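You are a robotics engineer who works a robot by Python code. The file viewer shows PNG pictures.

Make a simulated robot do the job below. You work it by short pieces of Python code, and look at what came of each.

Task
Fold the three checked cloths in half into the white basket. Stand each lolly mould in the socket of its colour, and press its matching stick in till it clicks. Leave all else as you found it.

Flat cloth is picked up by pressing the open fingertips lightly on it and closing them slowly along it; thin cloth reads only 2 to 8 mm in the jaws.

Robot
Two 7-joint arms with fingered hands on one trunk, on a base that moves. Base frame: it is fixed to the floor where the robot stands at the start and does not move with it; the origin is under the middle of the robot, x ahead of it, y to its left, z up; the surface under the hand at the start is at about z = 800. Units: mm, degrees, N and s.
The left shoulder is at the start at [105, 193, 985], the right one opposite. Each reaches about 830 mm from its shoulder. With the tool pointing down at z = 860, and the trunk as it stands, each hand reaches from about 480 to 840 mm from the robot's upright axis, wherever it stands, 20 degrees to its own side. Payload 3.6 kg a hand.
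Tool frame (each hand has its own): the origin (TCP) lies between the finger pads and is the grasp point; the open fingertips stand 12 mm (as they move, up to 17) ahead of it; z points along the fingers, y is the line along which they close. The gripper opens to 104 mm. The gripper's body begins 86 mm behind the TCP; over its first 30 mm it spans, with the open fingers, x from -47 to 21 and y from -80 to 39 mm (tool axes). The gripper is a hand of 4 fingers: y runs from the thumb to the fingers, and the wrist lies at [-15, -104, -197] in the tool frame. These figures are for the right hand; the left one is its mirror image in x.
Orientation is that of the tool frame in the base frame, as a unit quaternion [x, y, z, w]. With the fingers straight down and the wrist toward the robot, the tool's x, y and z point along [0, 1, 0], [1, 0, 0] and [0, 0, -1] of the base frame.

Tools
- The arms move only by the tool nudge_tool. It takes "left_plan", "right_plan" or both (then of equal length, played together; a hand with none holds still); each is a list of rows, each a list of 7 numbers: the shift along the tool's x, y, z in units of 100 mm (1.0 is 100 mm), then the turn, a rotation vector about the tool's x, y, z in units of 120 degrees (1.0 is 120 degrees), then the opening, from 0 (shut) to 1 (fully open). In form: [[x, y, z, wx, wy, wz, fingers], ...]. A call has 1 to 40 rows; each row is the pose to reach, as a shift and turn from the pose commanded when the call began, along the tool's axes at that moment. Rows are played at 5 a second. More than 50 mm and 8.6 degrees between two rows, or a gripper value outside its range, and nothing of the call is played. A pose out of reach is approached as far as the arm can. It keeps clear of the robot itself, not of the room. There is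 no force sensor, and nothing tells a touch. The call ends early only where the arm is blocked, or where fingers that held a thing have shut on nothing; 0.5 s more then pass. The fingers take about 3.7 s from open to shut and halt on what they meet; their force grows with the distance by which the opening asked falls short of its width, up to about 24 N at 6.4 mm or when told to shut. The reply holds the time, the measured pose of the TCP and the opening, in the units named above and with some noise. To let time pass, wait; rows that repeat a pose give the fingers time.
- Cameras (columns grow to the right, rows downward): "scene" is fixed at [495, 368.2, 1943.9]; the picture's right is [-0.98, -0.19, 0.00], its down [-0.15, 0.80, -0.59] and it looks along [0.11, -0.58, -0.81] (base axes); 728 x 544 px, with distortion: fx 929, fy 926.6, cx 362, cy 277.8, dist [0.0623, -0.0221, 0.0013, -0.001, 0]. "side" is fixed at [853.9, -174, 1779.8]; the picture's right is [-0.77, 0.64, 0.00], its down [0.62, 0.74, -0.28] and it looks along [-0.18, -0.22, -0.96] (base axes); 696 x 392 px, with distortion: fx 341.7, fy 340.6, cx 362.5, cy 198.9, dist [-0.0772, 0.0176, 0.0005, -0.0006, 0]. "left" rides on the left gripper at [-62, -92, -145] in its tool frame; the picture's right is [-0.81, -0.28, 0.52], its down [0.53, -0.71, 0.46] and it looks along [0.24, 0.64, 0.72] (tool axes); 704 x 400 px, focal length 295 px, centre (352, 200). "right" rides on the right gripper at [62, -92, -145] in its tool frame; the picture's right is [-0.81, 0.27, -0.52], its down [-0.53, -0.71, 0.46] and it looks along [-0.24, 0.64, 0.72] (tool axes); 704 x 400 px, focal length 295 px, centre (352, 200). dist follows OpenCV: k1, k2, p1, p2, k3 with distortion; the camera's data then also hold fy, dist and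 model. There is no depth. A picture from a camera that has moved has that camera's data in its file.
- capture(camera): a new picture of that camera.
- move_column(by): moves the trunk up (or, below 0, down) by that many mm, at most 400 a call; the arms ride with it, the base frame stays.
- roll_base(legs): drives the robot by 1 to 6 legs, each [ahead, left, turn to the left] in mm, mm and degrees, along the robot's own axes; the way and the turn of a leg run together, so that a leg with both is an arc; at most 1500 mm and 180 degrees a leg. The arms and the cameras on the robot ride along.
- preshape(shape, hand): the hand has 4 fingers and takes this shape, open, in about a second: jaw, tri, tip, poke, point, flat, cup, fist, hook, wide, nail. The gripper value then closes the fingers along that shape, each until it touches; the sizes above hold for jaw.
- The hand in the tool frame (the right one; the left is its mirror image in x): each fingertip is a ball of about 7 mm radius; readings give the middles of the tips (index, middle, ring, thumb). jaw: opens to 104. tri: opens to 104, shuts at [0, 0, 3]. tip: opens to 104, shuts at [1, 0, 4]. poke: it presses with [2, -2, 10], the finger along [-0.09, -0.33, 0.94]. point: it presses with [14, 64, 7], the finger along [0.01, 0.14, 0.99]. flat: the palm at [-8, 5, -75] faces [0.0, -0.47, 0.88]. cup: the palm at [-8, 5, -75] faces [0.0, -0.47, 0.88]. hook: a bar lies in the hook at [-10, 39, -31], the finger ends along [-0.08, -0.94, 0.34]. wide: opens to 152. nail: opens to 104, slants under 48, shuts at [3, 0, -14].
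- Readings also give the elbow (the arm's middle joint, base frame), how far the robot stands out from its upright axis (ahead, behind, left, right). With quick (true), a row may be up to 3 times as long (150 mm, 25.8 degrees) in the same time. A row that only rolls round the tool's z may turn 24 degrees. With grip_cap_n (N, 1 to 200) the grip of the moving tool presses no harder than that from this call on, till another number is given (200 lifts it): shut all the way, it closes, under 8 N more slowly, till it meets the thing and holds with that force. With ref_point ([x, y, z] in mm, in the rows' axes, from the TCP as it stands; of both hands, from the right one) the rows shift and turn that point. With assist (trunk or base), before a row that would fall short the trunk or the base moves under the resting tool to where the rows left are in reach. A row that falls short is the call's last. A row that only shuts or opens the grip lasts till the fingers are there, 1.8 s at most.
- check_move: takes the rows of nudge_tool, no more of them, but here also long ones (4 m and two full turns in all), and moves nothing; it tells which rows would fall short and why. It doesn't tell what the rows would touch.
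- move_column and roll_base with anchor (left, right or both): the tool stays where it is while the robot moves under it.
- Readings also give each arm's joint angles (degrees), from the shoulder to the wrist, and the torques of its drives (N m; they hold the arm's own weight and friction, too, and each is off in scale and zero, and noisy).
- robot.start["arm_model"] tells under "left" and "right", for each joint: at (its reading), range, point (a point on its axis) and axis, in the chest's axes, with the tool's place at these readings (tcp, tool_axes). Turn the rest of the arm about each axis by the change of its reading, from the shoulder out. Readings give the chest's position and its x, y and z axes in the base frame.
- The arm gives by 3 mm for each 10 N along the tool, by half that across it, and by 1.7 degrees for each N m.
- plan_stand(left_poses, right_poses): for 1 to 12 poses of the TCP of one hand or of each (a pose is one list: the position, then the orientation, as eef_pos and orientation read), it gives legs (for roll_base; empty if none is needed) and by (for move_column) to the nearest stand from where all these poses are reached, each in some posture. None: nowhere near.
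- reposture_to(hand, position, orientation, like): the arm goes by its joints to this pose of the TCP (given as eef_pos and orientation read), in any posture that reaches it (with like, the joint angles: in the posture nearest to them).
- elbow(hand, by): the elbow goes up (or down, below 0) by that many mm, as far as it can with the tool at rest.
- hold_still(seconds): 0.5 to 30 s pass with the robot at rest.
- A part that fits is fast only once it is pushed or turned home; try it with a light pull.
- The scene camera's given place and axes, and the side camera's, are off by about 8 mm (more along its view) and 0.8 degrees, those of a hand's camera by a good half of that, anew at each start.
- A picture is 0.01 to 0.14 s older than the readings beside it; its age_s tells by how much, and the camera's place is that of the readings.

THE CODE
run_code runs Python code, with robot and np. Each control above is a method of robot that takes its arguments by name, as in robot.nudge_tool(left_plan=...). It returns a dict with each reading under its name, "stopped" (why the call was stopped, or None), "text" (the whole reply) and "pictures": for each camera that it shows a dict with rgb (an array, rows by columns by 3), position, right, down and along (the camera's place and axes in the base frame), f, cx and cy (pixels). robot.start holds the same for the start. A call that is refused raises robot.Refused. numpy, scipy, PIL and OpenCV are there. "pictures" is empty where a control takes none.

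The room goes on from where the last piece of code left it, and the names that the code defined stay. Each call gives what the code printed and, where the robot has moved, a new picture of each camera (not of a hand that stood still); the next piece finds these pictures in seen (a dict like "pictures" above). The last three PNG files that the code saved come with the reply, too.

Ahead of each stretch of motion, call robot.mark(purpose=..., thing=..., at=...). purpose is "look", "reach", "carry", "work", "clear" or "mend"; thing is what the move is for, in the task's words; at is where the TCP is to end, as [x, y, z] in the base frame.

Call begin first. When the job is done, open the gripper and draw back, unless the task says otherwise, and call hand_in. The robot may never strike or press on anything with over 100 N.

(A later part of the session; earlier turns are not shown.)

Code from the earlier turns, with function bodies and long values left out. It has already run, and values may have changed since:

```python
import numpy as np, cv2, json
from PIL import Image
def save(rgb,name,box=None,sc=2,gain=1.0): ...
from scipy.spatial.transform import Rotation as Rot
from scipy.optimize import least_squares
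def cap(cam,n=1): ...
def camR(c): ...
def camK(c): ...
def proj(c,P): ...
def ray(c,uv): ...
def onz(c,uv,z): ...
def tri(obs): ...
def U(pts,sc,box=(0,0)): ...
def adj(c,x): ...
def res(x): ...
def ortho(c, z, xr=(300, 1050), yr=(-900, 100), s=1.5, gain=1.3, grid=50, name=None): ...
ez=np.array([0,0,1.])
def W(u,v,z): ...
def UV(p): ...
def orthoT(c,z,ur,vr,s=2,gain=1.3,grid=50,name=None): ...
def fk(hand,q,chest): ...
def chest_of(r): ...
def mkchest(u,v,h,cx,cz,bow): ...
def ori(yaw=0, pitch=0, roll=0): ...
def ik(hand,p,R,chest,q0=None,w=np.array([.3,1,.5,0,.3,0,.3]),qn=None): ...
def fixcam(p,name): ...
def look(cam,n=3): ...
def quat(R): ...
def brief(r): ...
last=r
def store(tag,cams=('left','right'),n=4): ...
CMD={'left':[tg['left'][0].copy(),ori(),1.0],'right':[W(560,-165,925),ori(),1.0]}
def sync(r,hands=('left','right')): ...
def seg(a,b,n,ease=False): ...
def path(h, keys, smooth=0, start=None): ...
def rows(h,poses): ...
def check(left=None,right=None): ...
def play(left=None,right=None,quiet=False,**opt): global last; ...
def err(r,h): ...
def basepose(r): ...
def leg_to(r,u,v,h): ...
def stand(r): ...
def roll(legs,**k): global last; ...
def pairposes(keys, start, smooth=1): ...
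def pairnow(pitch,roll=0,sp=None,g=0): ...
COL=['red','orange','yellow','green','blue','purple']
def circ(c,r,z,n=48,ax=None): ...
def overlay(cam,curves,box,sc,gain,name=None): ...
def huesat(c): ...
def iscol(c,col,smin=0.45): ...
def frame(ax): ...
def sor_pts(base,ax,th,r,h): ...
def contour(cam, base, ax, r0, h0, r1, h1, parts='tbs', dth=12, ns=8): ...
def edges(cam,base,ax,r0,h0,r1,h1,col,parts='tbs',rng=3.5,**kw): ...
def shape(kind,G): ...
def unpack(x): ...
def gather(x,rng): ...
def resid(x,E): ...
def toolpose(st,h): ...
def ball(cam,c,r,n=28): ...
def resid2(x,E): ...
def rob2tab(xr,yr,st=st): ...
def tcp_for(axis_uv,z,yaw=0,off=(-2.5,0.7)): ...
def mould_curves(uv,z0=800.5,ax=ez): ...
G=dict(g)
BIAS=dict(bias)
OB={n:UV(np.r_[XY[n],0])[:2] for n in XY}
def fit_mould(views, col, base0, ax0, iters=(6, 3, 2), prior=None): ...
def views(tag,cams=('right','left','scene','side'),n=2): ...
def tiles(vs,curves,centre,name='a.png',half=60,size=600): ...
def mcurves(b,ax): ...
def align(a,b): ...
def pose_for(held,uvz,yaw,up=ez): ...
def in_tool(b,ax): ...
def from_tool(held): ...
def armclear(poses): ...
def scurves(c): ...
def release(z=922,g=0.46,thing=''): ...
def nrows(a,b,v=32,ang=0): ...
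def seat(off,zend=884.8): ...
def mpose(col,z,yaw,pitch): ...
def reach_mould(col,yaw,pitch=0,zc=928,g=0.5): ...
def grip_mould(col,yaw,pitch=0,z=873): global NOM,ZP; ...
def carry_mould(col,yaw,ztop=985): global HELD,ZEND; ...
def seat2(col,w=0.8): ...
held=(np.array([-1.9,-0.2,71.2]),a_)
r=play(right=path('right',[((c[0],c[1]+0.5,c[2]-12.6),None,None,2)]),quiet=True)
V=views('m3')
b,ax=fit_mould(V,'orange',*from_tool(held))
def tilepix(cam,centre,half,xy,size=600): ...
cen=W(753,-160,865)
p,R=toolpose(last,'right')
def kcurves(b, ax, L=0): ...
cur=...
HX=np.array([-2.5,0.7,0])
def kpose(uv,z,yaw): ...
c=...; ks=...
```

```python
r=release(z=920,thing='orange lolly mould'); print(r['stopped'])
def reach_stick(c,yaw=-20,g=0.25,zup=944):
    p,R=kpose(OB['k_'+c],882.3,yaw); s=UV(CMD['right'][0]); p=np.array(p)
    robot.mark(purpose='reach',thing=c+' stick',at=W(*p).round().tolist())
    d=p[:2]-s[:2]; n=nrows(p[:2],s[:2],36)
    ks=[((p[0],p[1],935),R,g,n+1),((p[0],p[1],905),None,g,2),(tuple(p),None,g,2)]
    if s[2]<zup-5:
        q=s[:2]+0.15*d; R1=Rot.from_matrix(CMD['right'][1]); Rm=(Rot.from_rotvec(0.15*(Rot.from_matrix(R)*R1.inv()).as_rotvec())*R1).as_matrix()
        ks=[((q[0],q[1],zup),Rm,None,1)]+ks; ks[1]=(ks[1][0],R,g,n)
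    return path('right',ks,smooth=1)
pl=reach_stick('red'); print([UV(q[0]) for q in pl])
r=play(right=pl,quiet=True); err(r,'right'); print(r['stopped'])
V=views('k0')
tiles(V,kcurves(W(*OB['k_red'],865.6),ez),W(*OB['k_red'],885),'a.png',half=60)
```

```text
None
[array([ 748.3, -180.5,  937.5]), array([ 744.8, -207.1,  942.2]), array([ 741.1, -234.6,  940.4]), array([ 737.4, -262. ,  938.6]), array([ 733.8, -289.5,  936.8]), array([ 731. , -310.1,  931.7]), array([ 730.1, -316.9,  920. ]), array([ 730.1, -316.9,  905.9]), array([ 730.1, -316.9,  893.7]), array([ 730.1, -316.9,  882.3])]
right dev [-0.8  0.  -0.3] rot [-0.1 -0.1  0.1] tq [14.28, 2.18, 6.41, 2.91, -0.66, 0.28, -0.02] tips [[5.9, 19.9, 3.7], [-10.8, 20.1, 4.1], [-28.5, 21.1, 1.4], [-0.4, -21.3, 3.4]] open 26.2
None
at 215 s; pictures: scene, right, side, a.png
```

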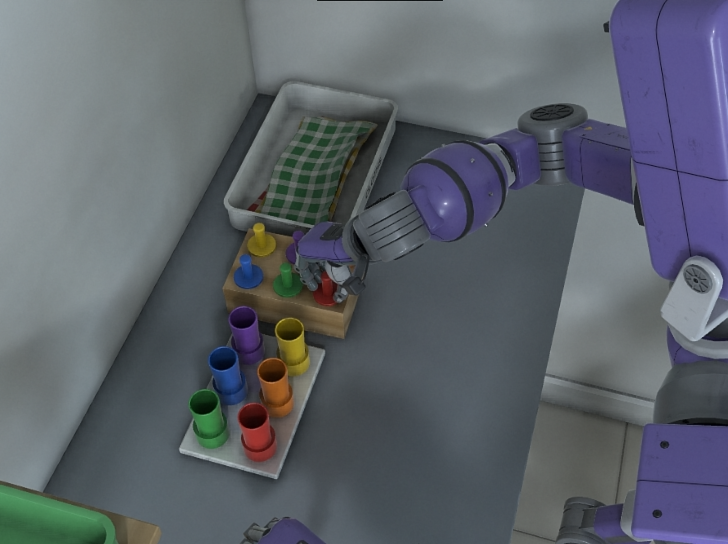

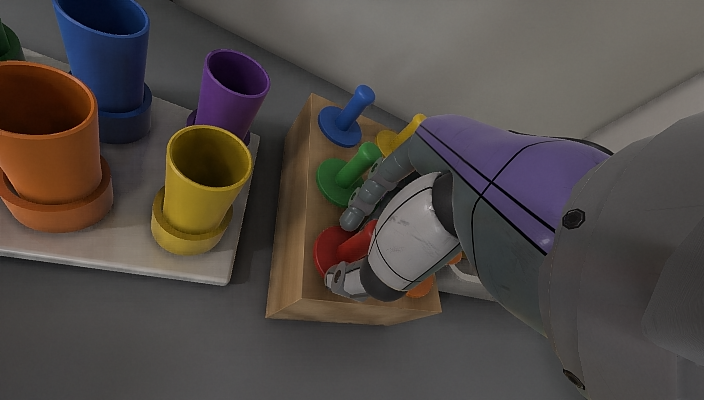

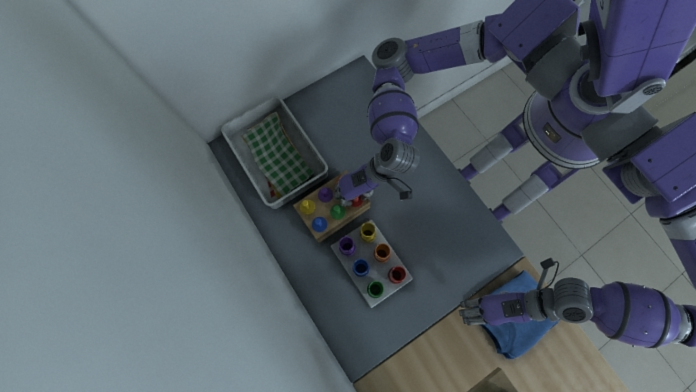

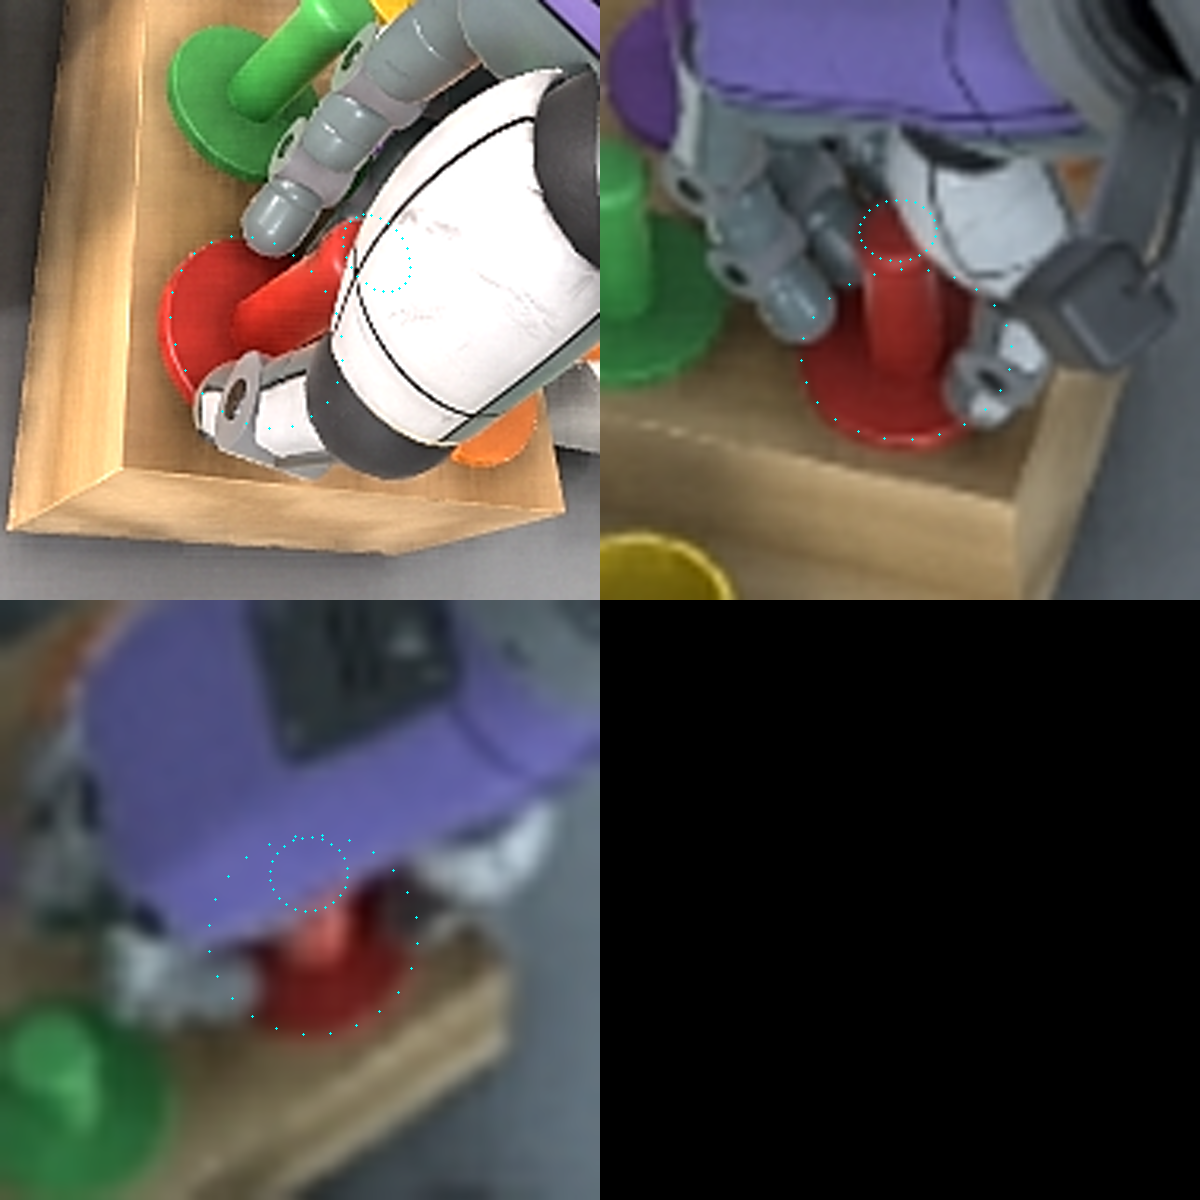

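```python
def fit_rim(vs,col,uv0,z0=898.2,fixz=None,pr=True,R=None):
    p=np.r_[W(*uv0,z0)]; R=R or G['m_r1']
    for rng in (4,2.5,2):
        E=[]
        for cam in vs:
            b=W(*OB['s_'+col],813.8); ax=p-b; H=np.linalg.norm(ax); ax/=H
            e=edges(cam,b,ax,G['m_r0'],0,R,H,col,'ts',rng=rng,dth=10,ns=14)
            if e is not None:
                e=e[e[:,1]>0.6]
                if len(e)>3: E.append((cam,e))
        def f(q):
            b=W(*OB['s_'+col],813.8); ax=q-b; H=np.linalg.norm(ax); ax=ax/H; r=[]
            for cam,e in E:
                P=sor_pts(b,ax,e[:,0],G['m_r0']+(R-G['m_r0'])*e[:,1],H*e[:,1])
                r.append((np.sum((proj(cam,P)-e[:,2:4])*e[:,4:6],1)+BIAS[cam['cam']])/0.4)
            r=np.concatenate(r); r=np.sign(r)*np.sqrt(np.log1p(r*r))*0.7
            return np.r_[r,(q[2]-898.2)/(0.01 if fixz else 3)]
        s=least_squares(f,p); p=s.x
    if pr: print(col,'rim',UV(p),'off',UV(p)[:2]-OB['s_'+col],[(c['cam'],len(e)) for c,e in E])
    return p
RIM={}
for c in COL:
    fit_rim(V,c,OB['s_'+c]); RIM[c]=fit_rim(V,c,OB['s_'+c],fixz=True)
cur=[circ(RIM[c],G['m_r1'],898.2,30) for c in COL]+[scurves(c)[0] for c in COL]
tiles(V,cur,W(787,-158,870),'a.png',half=115,size=700)
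```

```text
red rim [754.7 -89.6 899.5] off [0.5 0.9] [('left', 28), ('scene', 29), ('side', 27)]
red rim [755.  -90.4 898.2] off [0.8 0. ] [('left', 28), ('scene', 29), ('side', 27)]
orange rim [ 754.  -159.9  899.2] off [ 0.3 -1.3] [('left', 27), ('scene', 23), ('side', 26)]
orange rim [ 754.4 -160.4  898.2] off [ 0.7 -1.8] [('left', 25), ('scene', 23), ('side', 26)]
yellow rim [ 751.9 -225.7  898.4] off [-1.5  0.9] [('right', 29), ('left', 6), ('scene', 21), ('side', 11)]
yellow rim [ 752.1 -225.7  898.2] off [-1.3  1. ] [('right', 29), ('left', 6), ('scene', 22), ('side', 11)]
green rim [821.5 -91.1 899.6] off [-0.5 -0.2] [('left', 26), ('scene', 21), ('side', 9)]
green rim [822.2 -91.7 898.2] off [ 0.2 -0.8] [('left', 25), ('scene', 20), ('side', 8)]
blue rim [ 823.8 -159.1  899.5] off [ 1.6 -0.4] [('left', 28), ('scene', 27), ('side', 27)]
blue rim [ 824.6 -159.8  898.2] off [ 2.4 -1. ] [('left', 27), ('scene', 27), ('side', 27)]
purple rim [ 821.  -227.6  898.4] off [-0.3 -0.7] [('right', 4), ('left', 9), ('scene', 24), ('side', 12)]
purple rim [ 820.9 -227.5  898.2] off [-0.4 -0.5] [('right', 8), ('left', 10), ('scene', 23), ('side', 12)]
at 215 s; pictures: a.png
```

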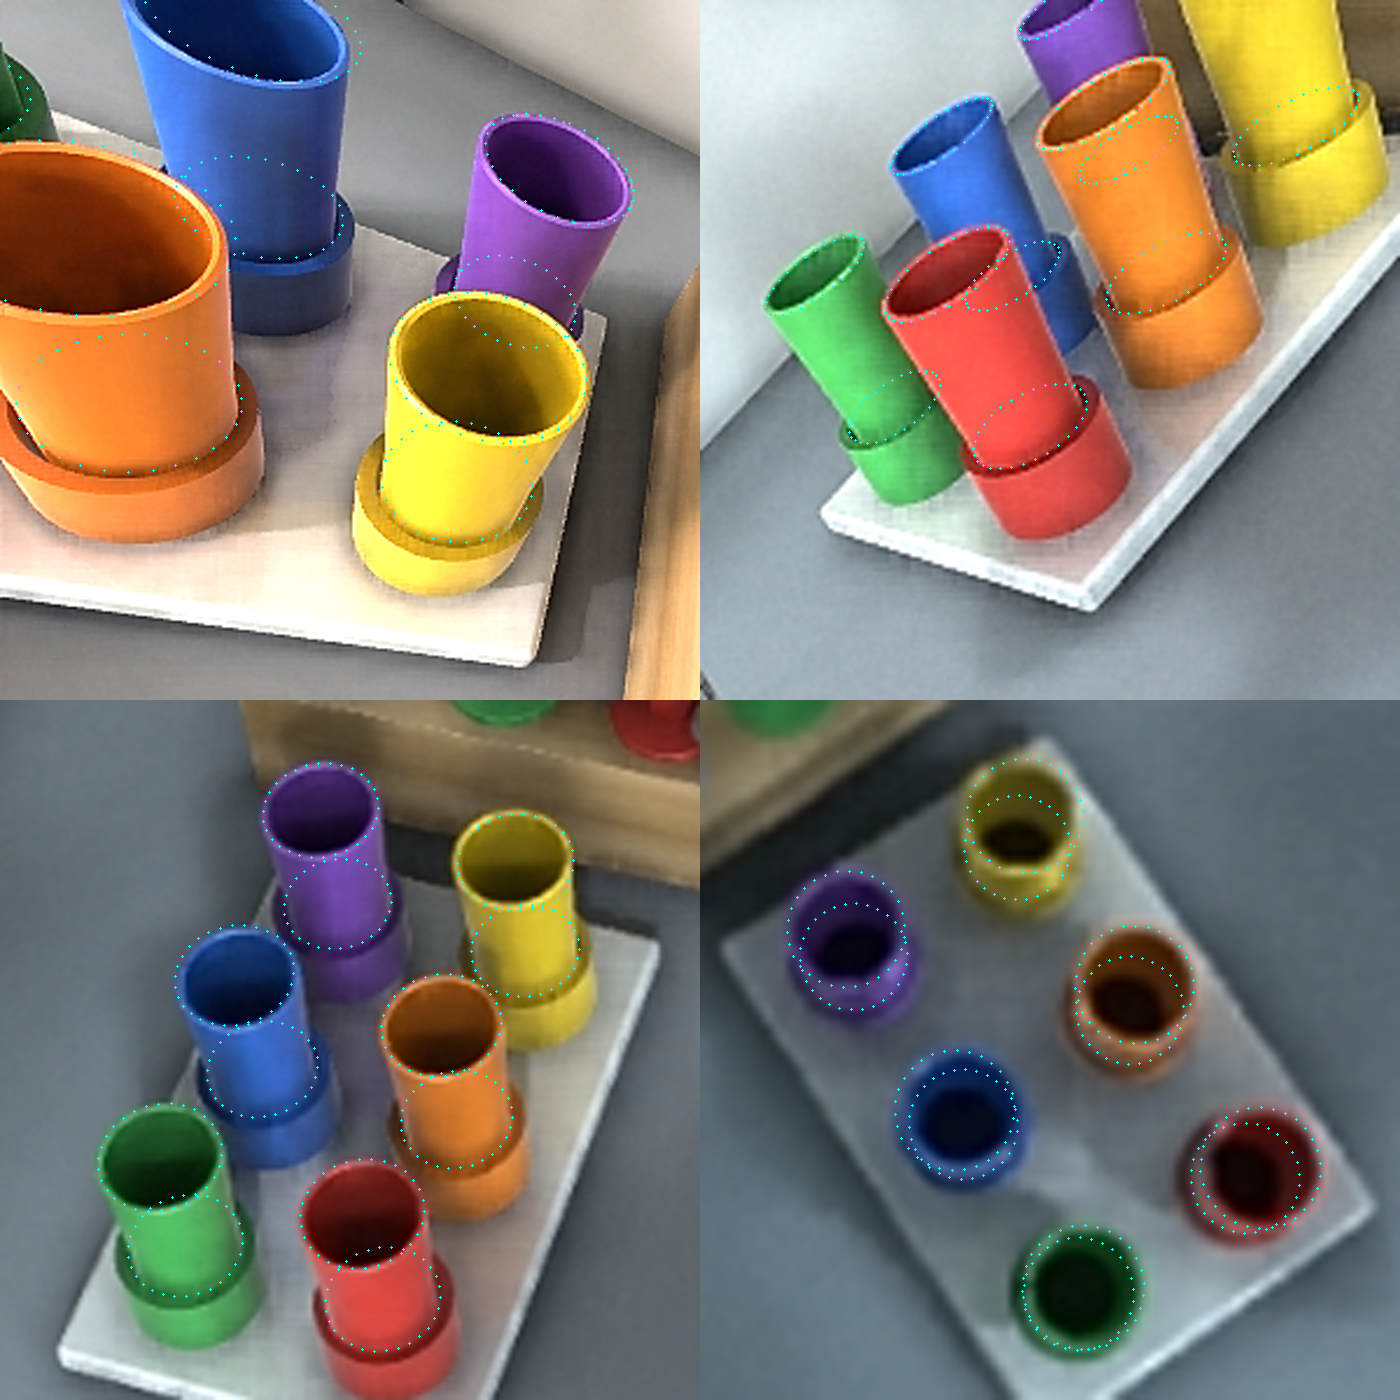

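```python
for c in COL: RIM[c]=fit_rim(V,c,OB['s_'+c],pr=False)
r=play(right=path('right',[(None,None,0.0,1),(None,None,0.0,1)]),quiet=True,grip_cap_n=16); err(r,'right'); print(r['stopped'])
if 4<r['right_opening']<16 and not r['stopped']:
    c=UV(CMD['right'][0])
    robot.mark(purpose='carry',thing='red stick',at=W(*OB['s_red'],915).round().tolist())
    r=play(right=path('right',[((c[0],c[1],895),None,None,1),((c[0],c[1],985),None,None,4)]),quiet=True); err(r,'right'); print(r['stopped'])
V=views('k1')
hk=(np.array([-2.5,0.7,16.5]),np.array([0,0,-1.]))
b,ax=from_tool(hk)
tiles(V,kcurves(b,ax,55),b-15*ez,'a.png',half=70)
```

```text
right dev [-0.6  0.2  0.5] rot [-0.1 -0.1  0.1] tq [14.0, 2.4, 6.06, 2.73, -0.54, 0.12, -0.03] tips [[5.7, 8.2, 3.2], [-11.2, 10.0, 4.1], [-28.2, 3.4, -0.2], [1.7, -8.7, 2.7]] open 5.5
None
right dev [-0.8  0.4  0.1] rot [-0.1 -0.1  0.1] tq [15.3, 1.37, 6.39, 1.71, -0.61, 0.22, -0.05] tips [[5.7, 8.2, 3.2], [-11.2, 9.0, 4.2], [-28.2, 3.4, -0.2], [1.7, -8.7, 2.7]] open 4.3
None
at 218 s; pictures: scene, right, side, a.png
```

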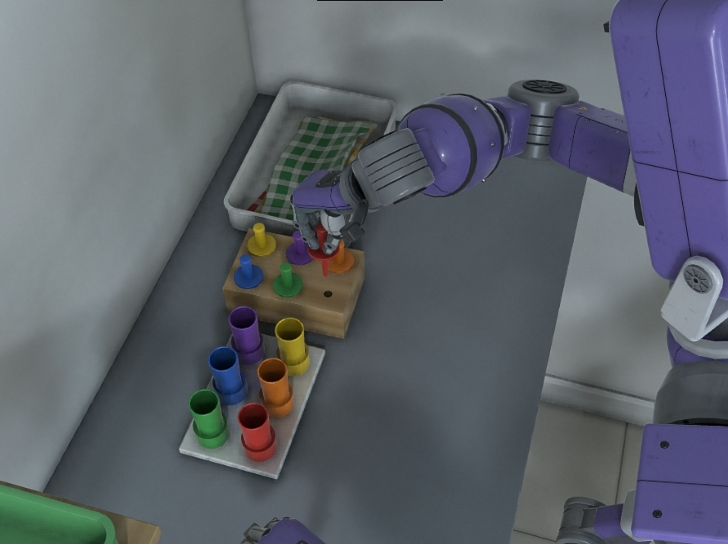

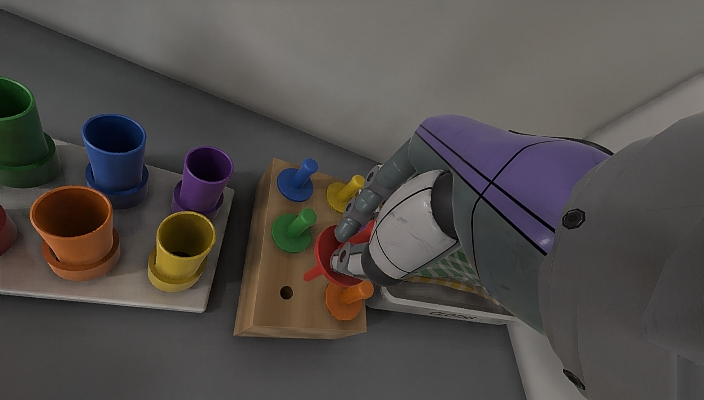

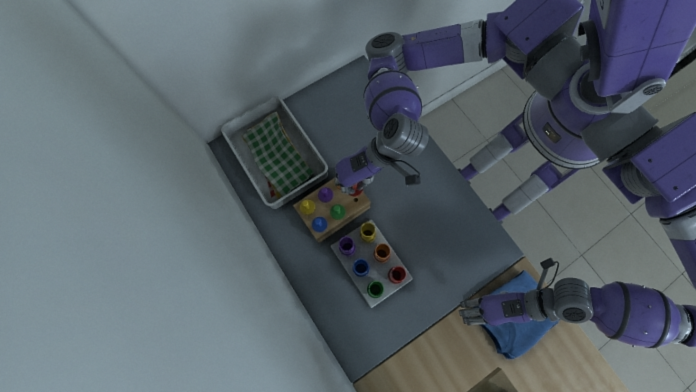

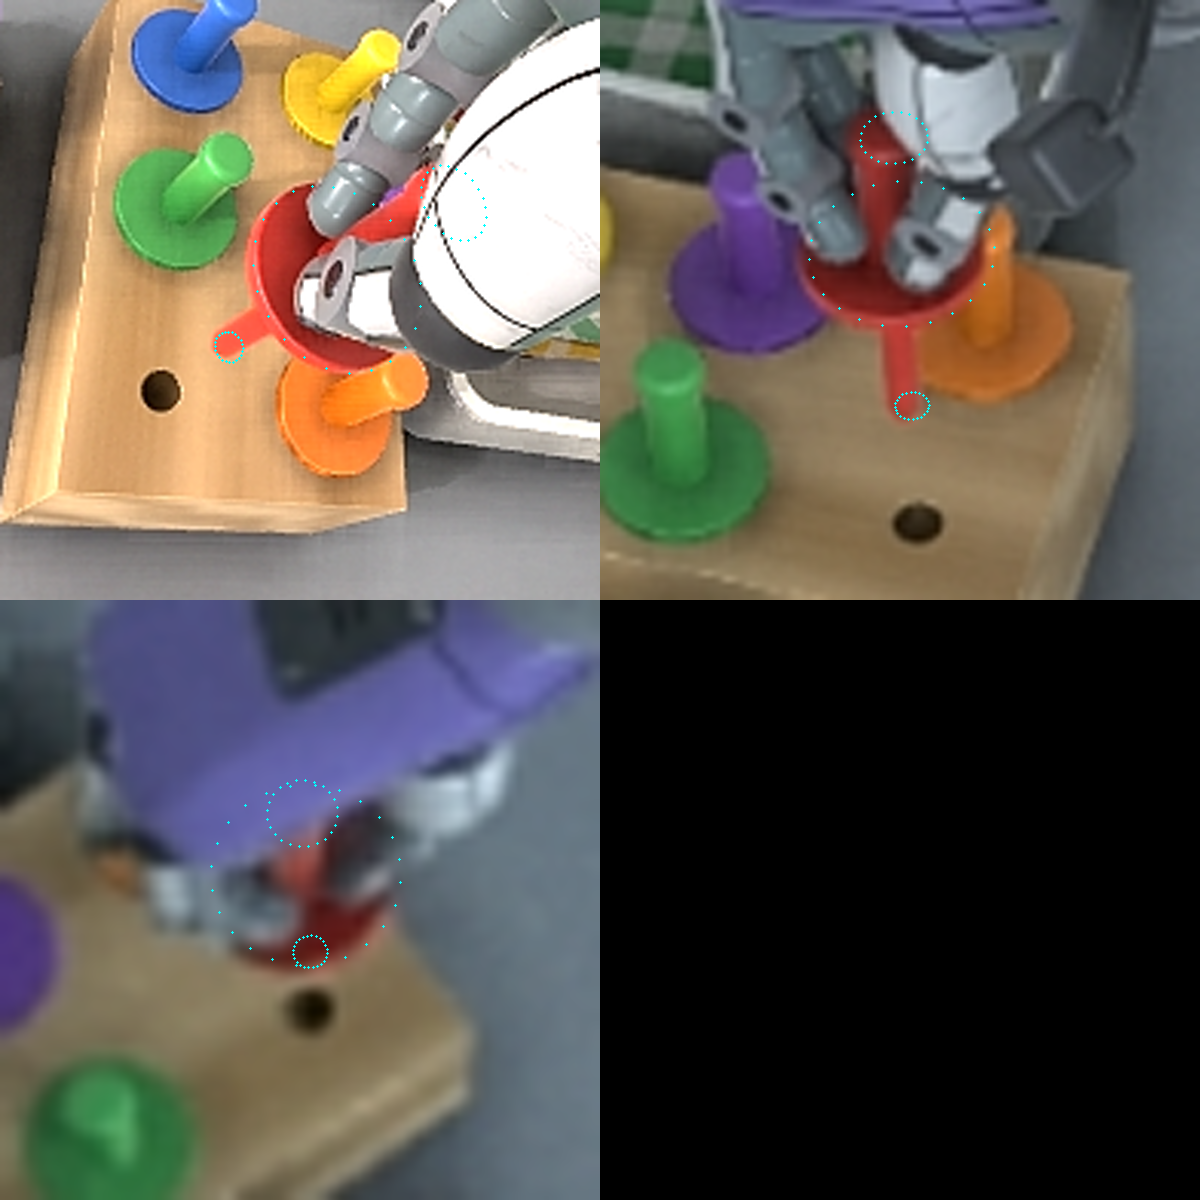

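```python
def fit_stick(vs,col,b0,ax0,L=56.,iters=(4,2.5,1.5),freeL=False):
    p=np.r_[b0,ax0[:2]/ax0[2],L,4.0]; p0=p.copy()
    for rng in iters:
        ax=np.r_[p[3:5],1]; ax/=np.linalg.norm(ax); E=[]
        geo=lambda p:{'d':(G['d_r'],0,3.26,'tb'),'b':(p[6],-p[5],-14,'bs'),'k':(G['k_r'],39,44.5,'t'),'h':(G['h_r'],14,36,'s')}
        for cam in vs:
            if cam['cam']=='side': continue
            for k,(rr,h0,h1,parts) in geo(p).items():
                e=edges(cam,p[:3],ax,rr,h0,rr,h1,col,parts,rng=rng,dth=10 if k=='d' else 30,ns=8)
                if e is not None: E.append((cam,k,e))
        def f(p):
            ax=np.r_[p[3:5],1]; ax/=np.linalg.norm(ax); r=[]
            for cam,k,e in E:
                rr,h0,h1,_=geo(p)[k]
                P=sor_pts(p[:3],ax,e[:,0],np.full(len(e),rr),h0+(h1-h0)*e[:,1])
                r.append((np.sum((proj(cam,P)-e[:,2:4])*e[:,4:6],1)+BIAS[cam['cam']])/0.4)
            r=np.concatenate(r); r=np.sign(r)*np.sqrt(np.log1p(r*r))*0.7
            return np.r_[r,(p[:3]-p0[:3])/np.array([2,2,1.]),(p[3:5]-p0[3:5])/0.08,(p[5]-p0[5])/(5 if freeL else .01),(p[6]-4)/(1 if freeL else .2)]
        s=least_squares(f,p); p=s.x
    ax=np.r_[p[3:5],1]; ax/=np.linalg.norm(ax); sd=np.sqrt(np.diag(np.linalg.inv(s.jac.T@s.jac)))
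    print(col,'disc',UV(p[:3]),'tilt',np.degrees(UV(ax)[:2]),'L,r',p[5:],'sd',sd[:3],np.degrees(sd[3:5]),[(c['cam'],k,len(e)) for c,k,e in E])
    return p[:3],ax
hk=(np.array([-3,2.2,16.5]),np.array([0,0,-1.]))
b,ax=fit_stick(V,'red',*from_tool(hk),freeL=True); hk=in_tool(b,ax)
tiles(V[:3],kcurves(b,ax,56),b-5*ez,'a.png',half=50,size=700)
```

```text
red disc [ 730.7 -319.4  967.7] tilt [-0.9  0.4] L,r [56.   3.9] sd [0.2 0.4 0.7] [0.5 0.8] [('right', 'd', 15), ('right', 'b', 13), ('right', 'h', 8), ('scene', 'd', 14), ('scene', 'b', 18), ('scene', 'h', 7)]
in tool [-2.2  2.2 17.4] [-0.  -0.9]
at 218 s; pictures: a.png
```

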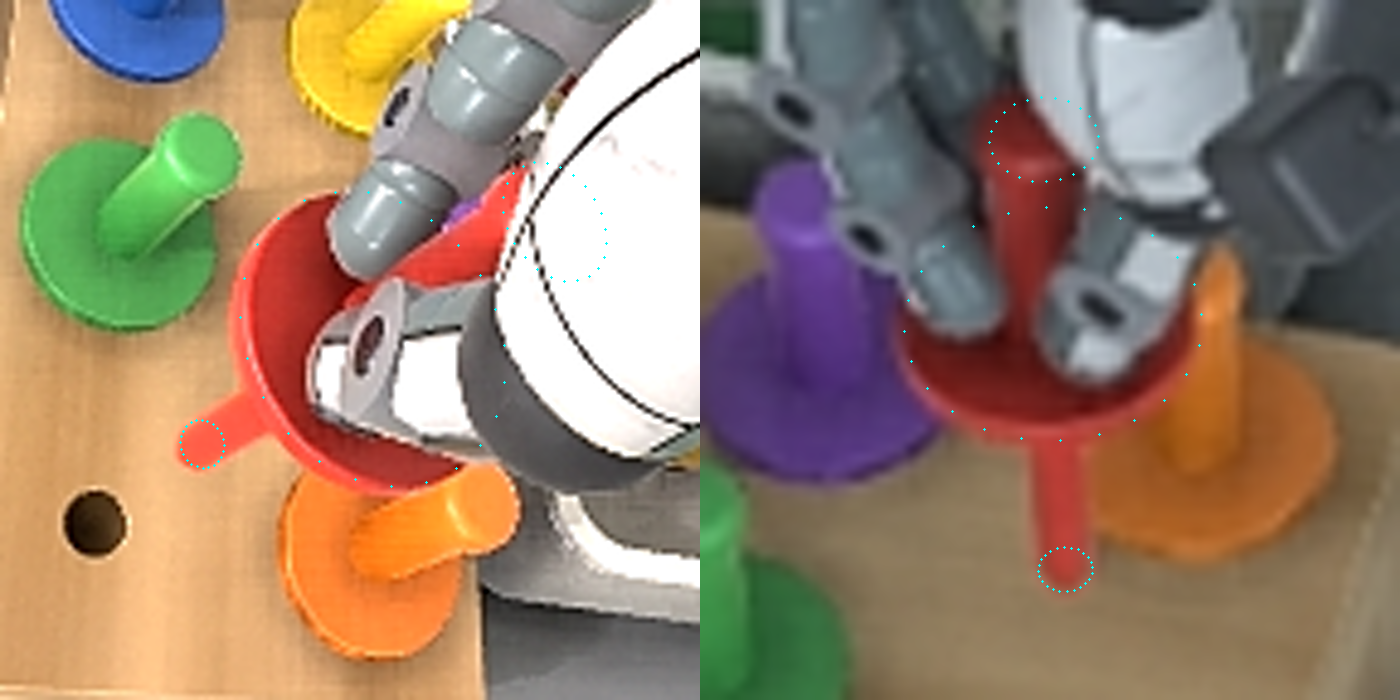

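```python
hk=(np.array([-2.3,2.6,16.8]),np.array([0,0,-1.]))
def carry_stick(c,hk,yaw,gap=9,ztop=988):
    m=UV(RIM[c]); p,R=pose_for(hk,(m[0],m[1],898.8+gap),yaw); p=np.array(p); s=UV(CMD['right'][0])
    robot.mark(purpose='carry',thing=c+' stick',at=W(p[0],p[1],p[2]-gap).round().tolist())
    n=nrows(p[:2],s[:2],36)
    return path('right',[((p[0],p[1],ztop),R,None,n+1),((p[0],p[1],p[2]+14),None,None,2),(tuple(p),None,None,1)],smooth=1)
pl=carry_stick('red',hk,0); print([UV(q[0]) for q in pl])
r=play(right=pl,quiet=True); err(r,'right'); print(r['stopped'])
V=views('k2')
b,ax=from_tool(hk)
tiles(V,kcurves(b,ax)+[circ(RIM['red'],G['m_r1'],UV(RIM['red'])[2],30)],b,'a.png',half=50)
```

```text
[array([ 732.9, -288.2,  985.4]), array([ 735.6, -259.5,  985.8]), array([ 738.4, -230.8,  986.1]), array([ 741.1, -202.1,  986.5]), array([ 743.9, -173.4,  986.9]), array([ 746.6, -144.7,  987.2]), array([ 749.4, -116. ,  987.6]), array([751.4, -94.4, 981.7]), array([752.1, -87.3, 963.3]), array([752.1, -87.3, 941.3]), array([752.1, -87.3, 924.6])]
right dev [-0.5  0.9 -0.5] rot [ 0.1  0.2 -0.1] tq [16.91, -1.11, 6.44, 3.07, -0.69, 0.34, 0.01] tips [[5.7, 8.2, 3.2], [-10.6, 9.1, 4.1], [-28.2, 3.4, -0.2], [1.7, -9.4, 3.4]] open 5.5
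None
at 221 s; pictures: scene, right, side, a.png
```

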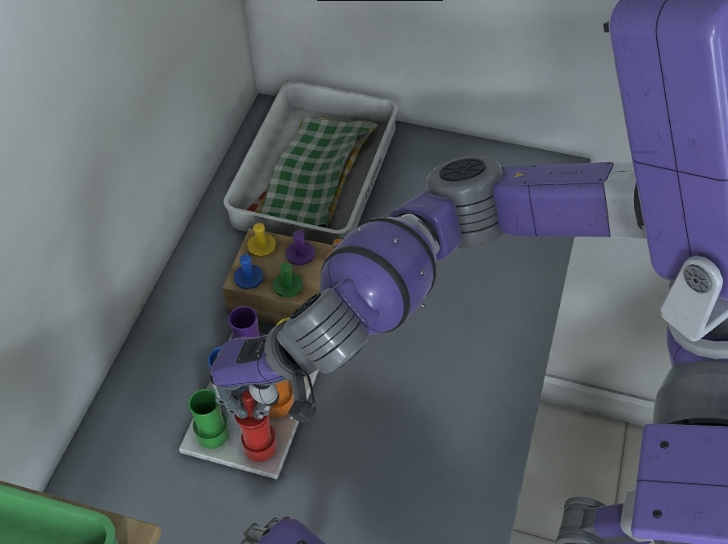

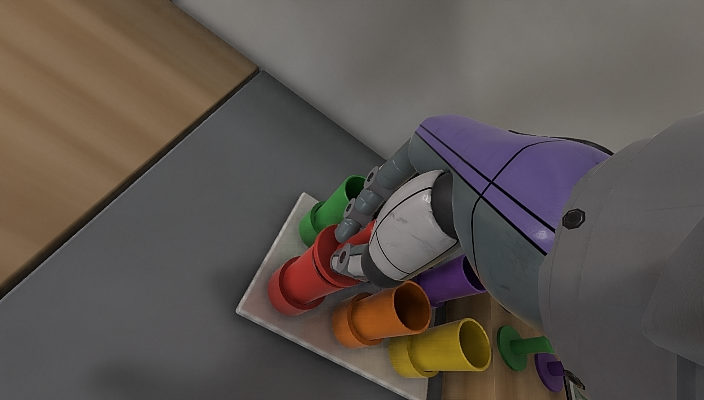

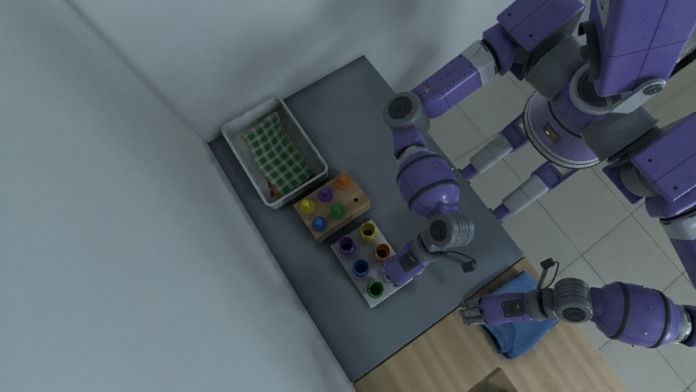

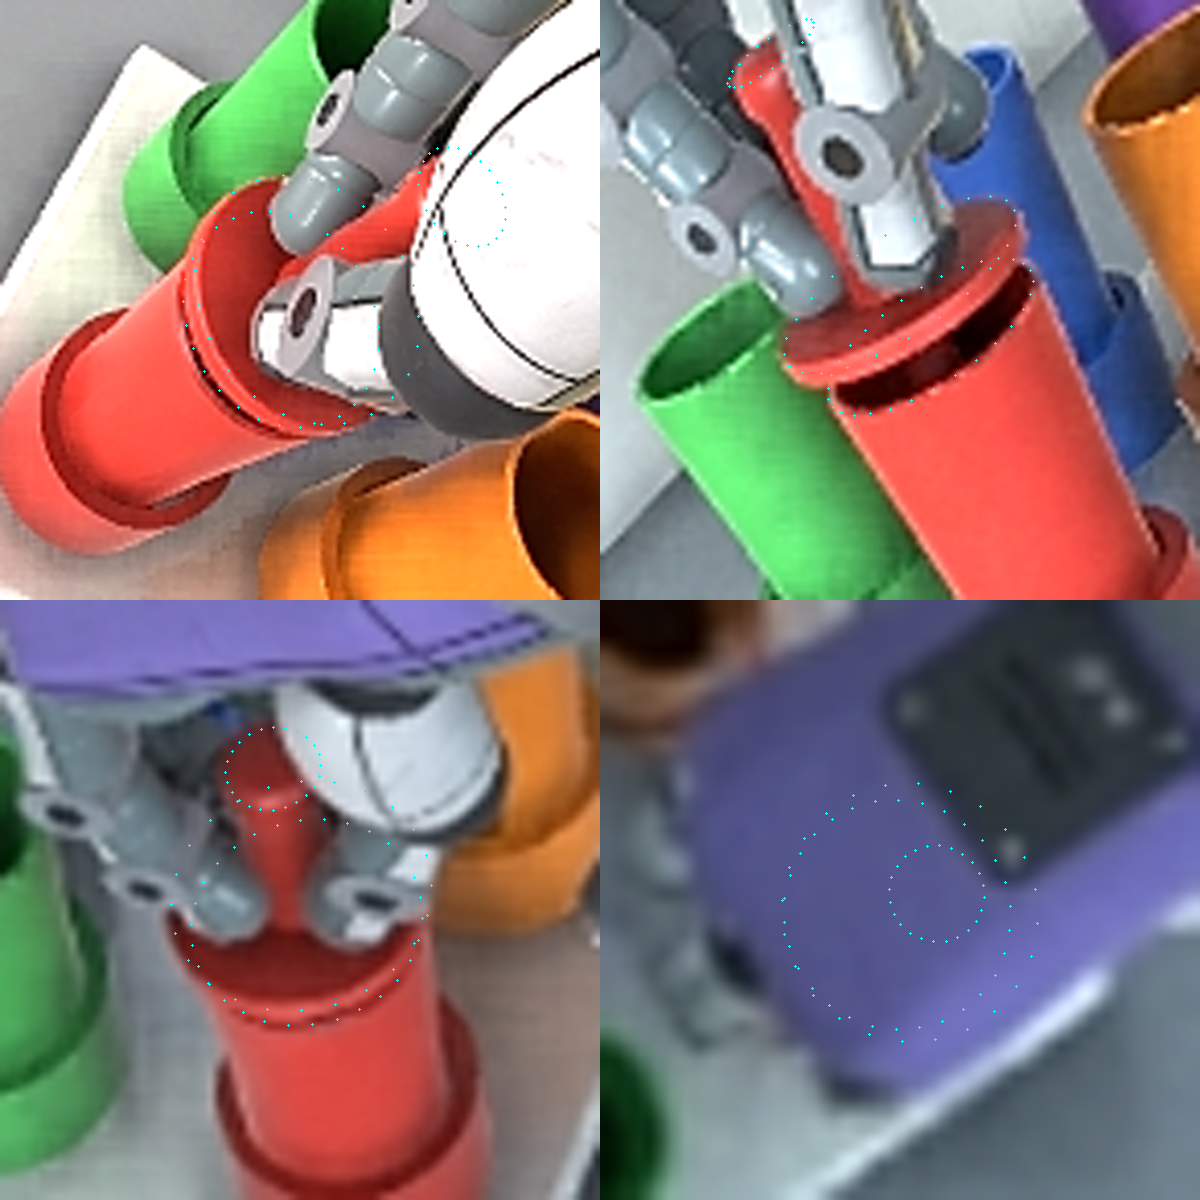

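```python
c0=UV(CMD['right'][0])+np.array([0.5,-0.9,0]); tq0=np.array(last['right_joint torques'])
robot.mark(purpose='work',thing='red stick',at=W(c0[0],c0[1],912).round().tolist())
def press_to(z,n=1,xy=None,**kw):
    c=UV(CMD['right'][0]) if xy is None else xy
    r=play(right=path('right',[((c[0],c[1],z),None,None,n)]),quiet=True,**kw)
    print('cmd',z,'z',r['right_eef_pos'][2],'dtq',(np.array(r['right_joint torques'])-tq0).round(1),r['stopped']); err(r,'right'); return r
def sideview(tag,c,half=34,cams=('left','scene','right')):
    V=views(tag,cams); T=[]
    for cam in V:
        cen=RIM[c]+4*ez; d=(cen-cam['position'])@camR(cam)[2]; u=proj(cam,cen)[0]; hp=int(half*cam['f']/d); Hh,Ww=cam['rgb'].shape[:2]
        b0=int(np.clip(u[0]-hp,0,Ww-2*hp)); b1=int(np.clip(u[1]-hp,0,Hh-2*hp))
        T.append(cv2.resize(overlay(cam,[],(b0,b1,b0+2*hp,b1+2*hp),450/(2*hp),{'right':2.0,'left':1.4,'scene':1.4,'side':1.7}[cam['cam']]),(450,450)))
    return V,np.hstack(T)
S=[]
press_to(914.5,2,c0); V,im=sideview('p1','red'); S.append(im)
press_to(910.5); V,im=sideview('p2','red'); S.append(im)
Image.fromarray(np.vstack(S)).save('a.png')
```

```text
cmd 914.5 z 916.6 dtq [-1.8 -0.5 -1.3 -0.9  0.4 -0.3 -0. ] None
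right dev [-0.6  1.1  2.1] rot [ 0.2  0.  -0.1] tq [15.06, -1.62, 5.12, 2.2, -0.31, 0.04, -0.01] tips [[6.2, 8.2, 3.2], [-10.6, 9.1, 4.1], [-28.2, 3.4, -0.2], [1.7, -9.4, 3.4]] open 5.3
cmd 910.5 z 916.1 dtq [-5.8  0.7 -3.1 -1.5  1.1 -0.6 -0. ] None
right dev [-0.4  1.2  5.6] rot [ 0.2 -0.2 -0.1] tq [11.1, -0.4, 3.3, 1.52, 0.39, -0.24, -0.04] tips [[6.2, 8.2, 3.2], [-10.6, 9.1, 4.1], [-28.2, 3.4, -0.2], [1.7, -9.4, 3.4]] open 5.5
at 222 s; pictures: scene, right, side, a.png
```

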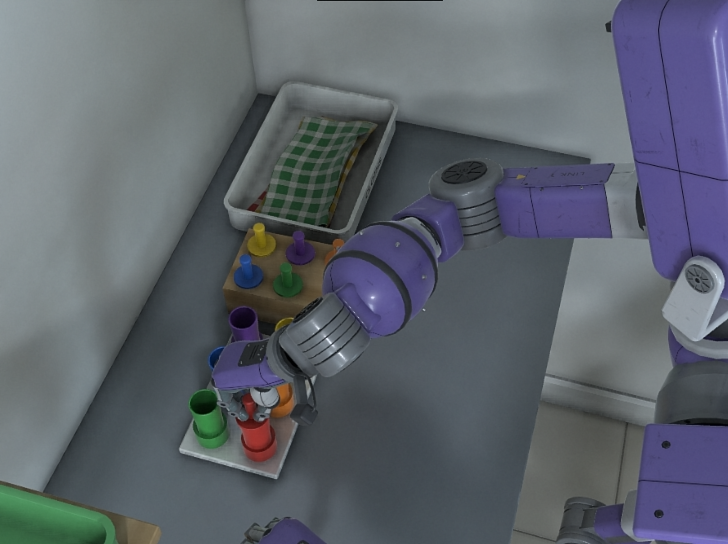

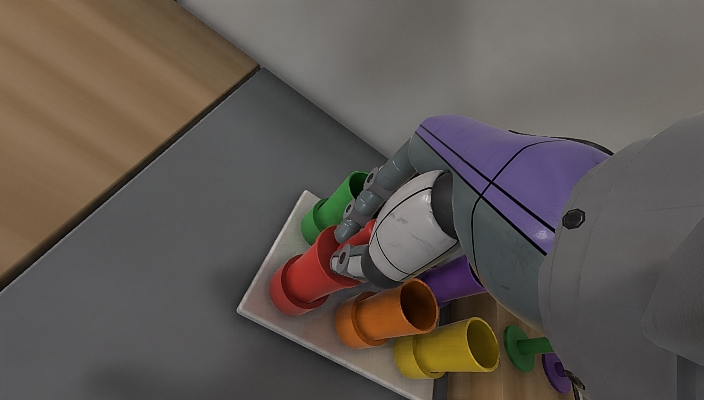

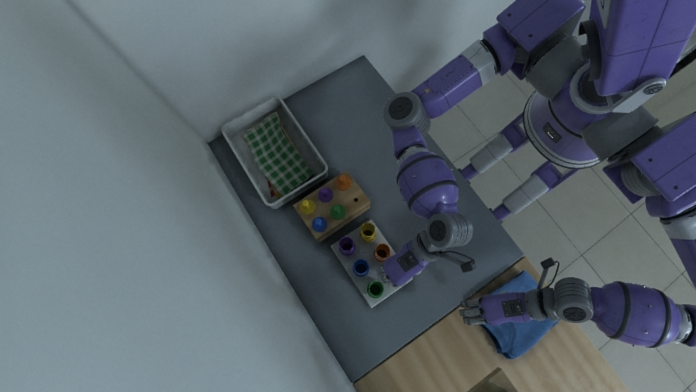

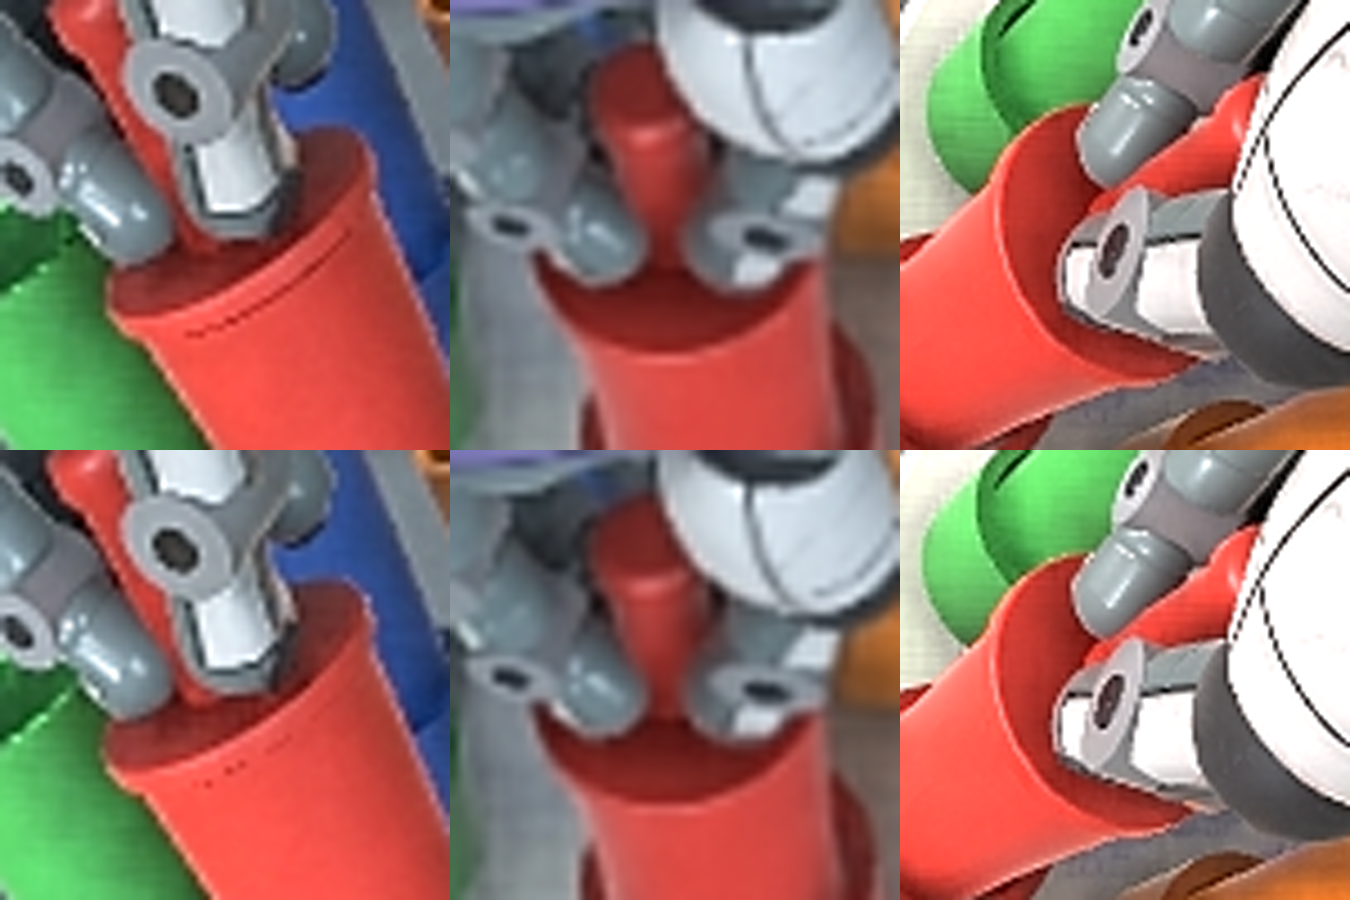

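```python
S=S[-1:]
press_to(906.5); V,im=sideview('p3','red'); S.append(im)
Image.fromarray(np.vstack(S)).save('a.png'); print(last['text'])
```

```text
cmd 906.5 z 915.1 dtq [-8.6  1.3 -4.5 -3.4  1.1 -0.5 -0.1] None
right dev [-0.5  1.1  8.6] rot [ 0.3 -0.3 -0.1] tq [8.36, 0.23, 1.91, -0.28, 0.45, -0.17, -0.11] tips [[6.2, 8.2, 3.2], [-10.6, 9.1, 4.1], [-28.2, 3.4, -0.2], [1.1, -11.3, 3.1]] open 5.8
clock: 222.6
left_eef_pos: [643.8, 16.8, 906.7]
left_orientation: [0.864, 0.494, 0.05, 0.09]
left_opening: 51.4
left_shape: jaw
left_fingertips: [[-6.1, 32.6, 4.0], [10.7, 32.8, 4.1], [27.1, 32.8, 1.2], [-0.1, -33.8, 3.2]]
left_joint angles: [93.4, 83.5, -87.6, 131.4, 40.3, -34.7, 45.4]
left_joint torques: [10.1, 4.26, 5.76, 1.4, -0.26, 0.29, 0.15]
left_elbow: [349.0, 315.0, 1155.0]
right_eef_pos: [740.2, -159.4, 915.1]
right_orientation: [0.741, 0.671, 0.004, 0.0]
right_opening: 5.8
right_shape: jaw
right_fingertips: [[6.2, 8.2, 3.2], [-10.6, 9.1, 4.1], [-28.2, 3.4, -0.2], [1.1, -11.3, 3.1]]
right_joint angles: [93.2, 9.6, -72.6, 90.5, 30.4, -90.6, 70.7]
right_joint torques: [8.36, 0.23, 1.91, -0.28, 0.45, -0.17, -0.11]
right_elbow: [509.0, -421.0, 1062.0]
right joints allow a turn about the tool's z of: [80.0, -120.0]
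trunk travel left (down, up): [-413.0, 123.0]
robot x, y, heading: [174.8, -171.0, -5.5]
stands out: [610.0, 260.0, 560.0, 280.0]
chest position: [223.1, -175.1, 1189.4]
chest axes: [[0.8863, -0.0854, -0.4551], [0.096, 0.9954, 0.0001], [0.453, -0.0438, 0.8904]]
at 223 s; pictures: scene, side, a.png
```

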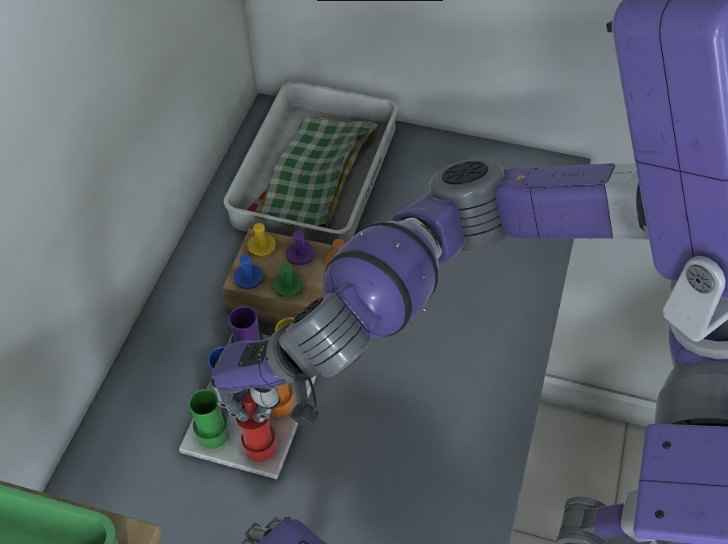

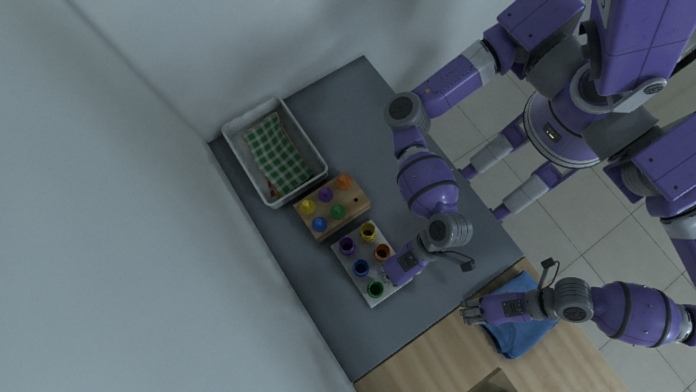

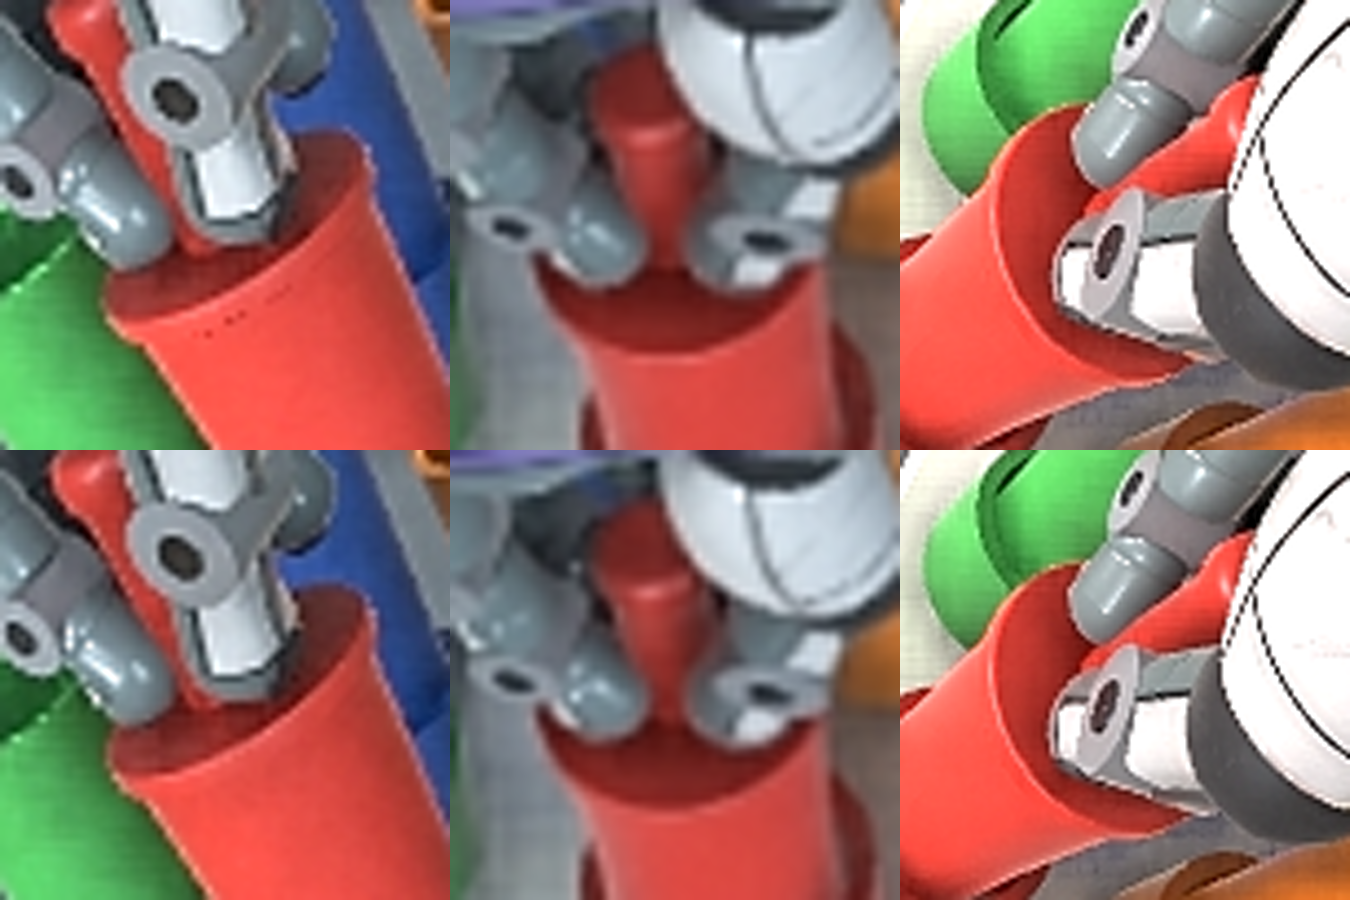

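```python
S=S[-1:]
press_to(904.5); V,im=sideview('p4','red'); S.append(im)
press_to(920.5,2); V,im=sideview('p5','red'); S.append(im)
Image.fromarray(np.vstack(S)).save('a.png')
```

```text
cmd 904.5 z 915.0 dtq [-9.7  2.2 -5.5 -4.2  1.2 -0.7 -0.2] None
right dev [-0.7  1.6 10.5] rot [ 0.4 -0.2 -0. ] tq [7.17, 1.06, 0.98, -1.15, 0.49, -0.35, -0.14] tips [[6.2, 8.2, 3.2], [-11.3, 9.9, 4.4], [-28.2, 3.4, -0.2], [0.8, -10.4, 3.5]] open 6.0
cmd 920.5 z 919.4 dtq [ 0.8 -1.2  0.4 -0.4  0.1 -0.   0. ] None
right dev [-0.6  0.5 -1.1] rot [-0.   0.2 -0.1] tq [17.66, -2.35, 6.81, 2.71, -0.6, 0.32, 0.03] tips [[5.9, 10.0, 2.6], [-11.2, 10.2, 4.3], [-28.2, 3.4, -0.2], [1.8, -8.6, 2.2]] open 5.0
at 224 s; pictures: scene, right, side, a.png
```

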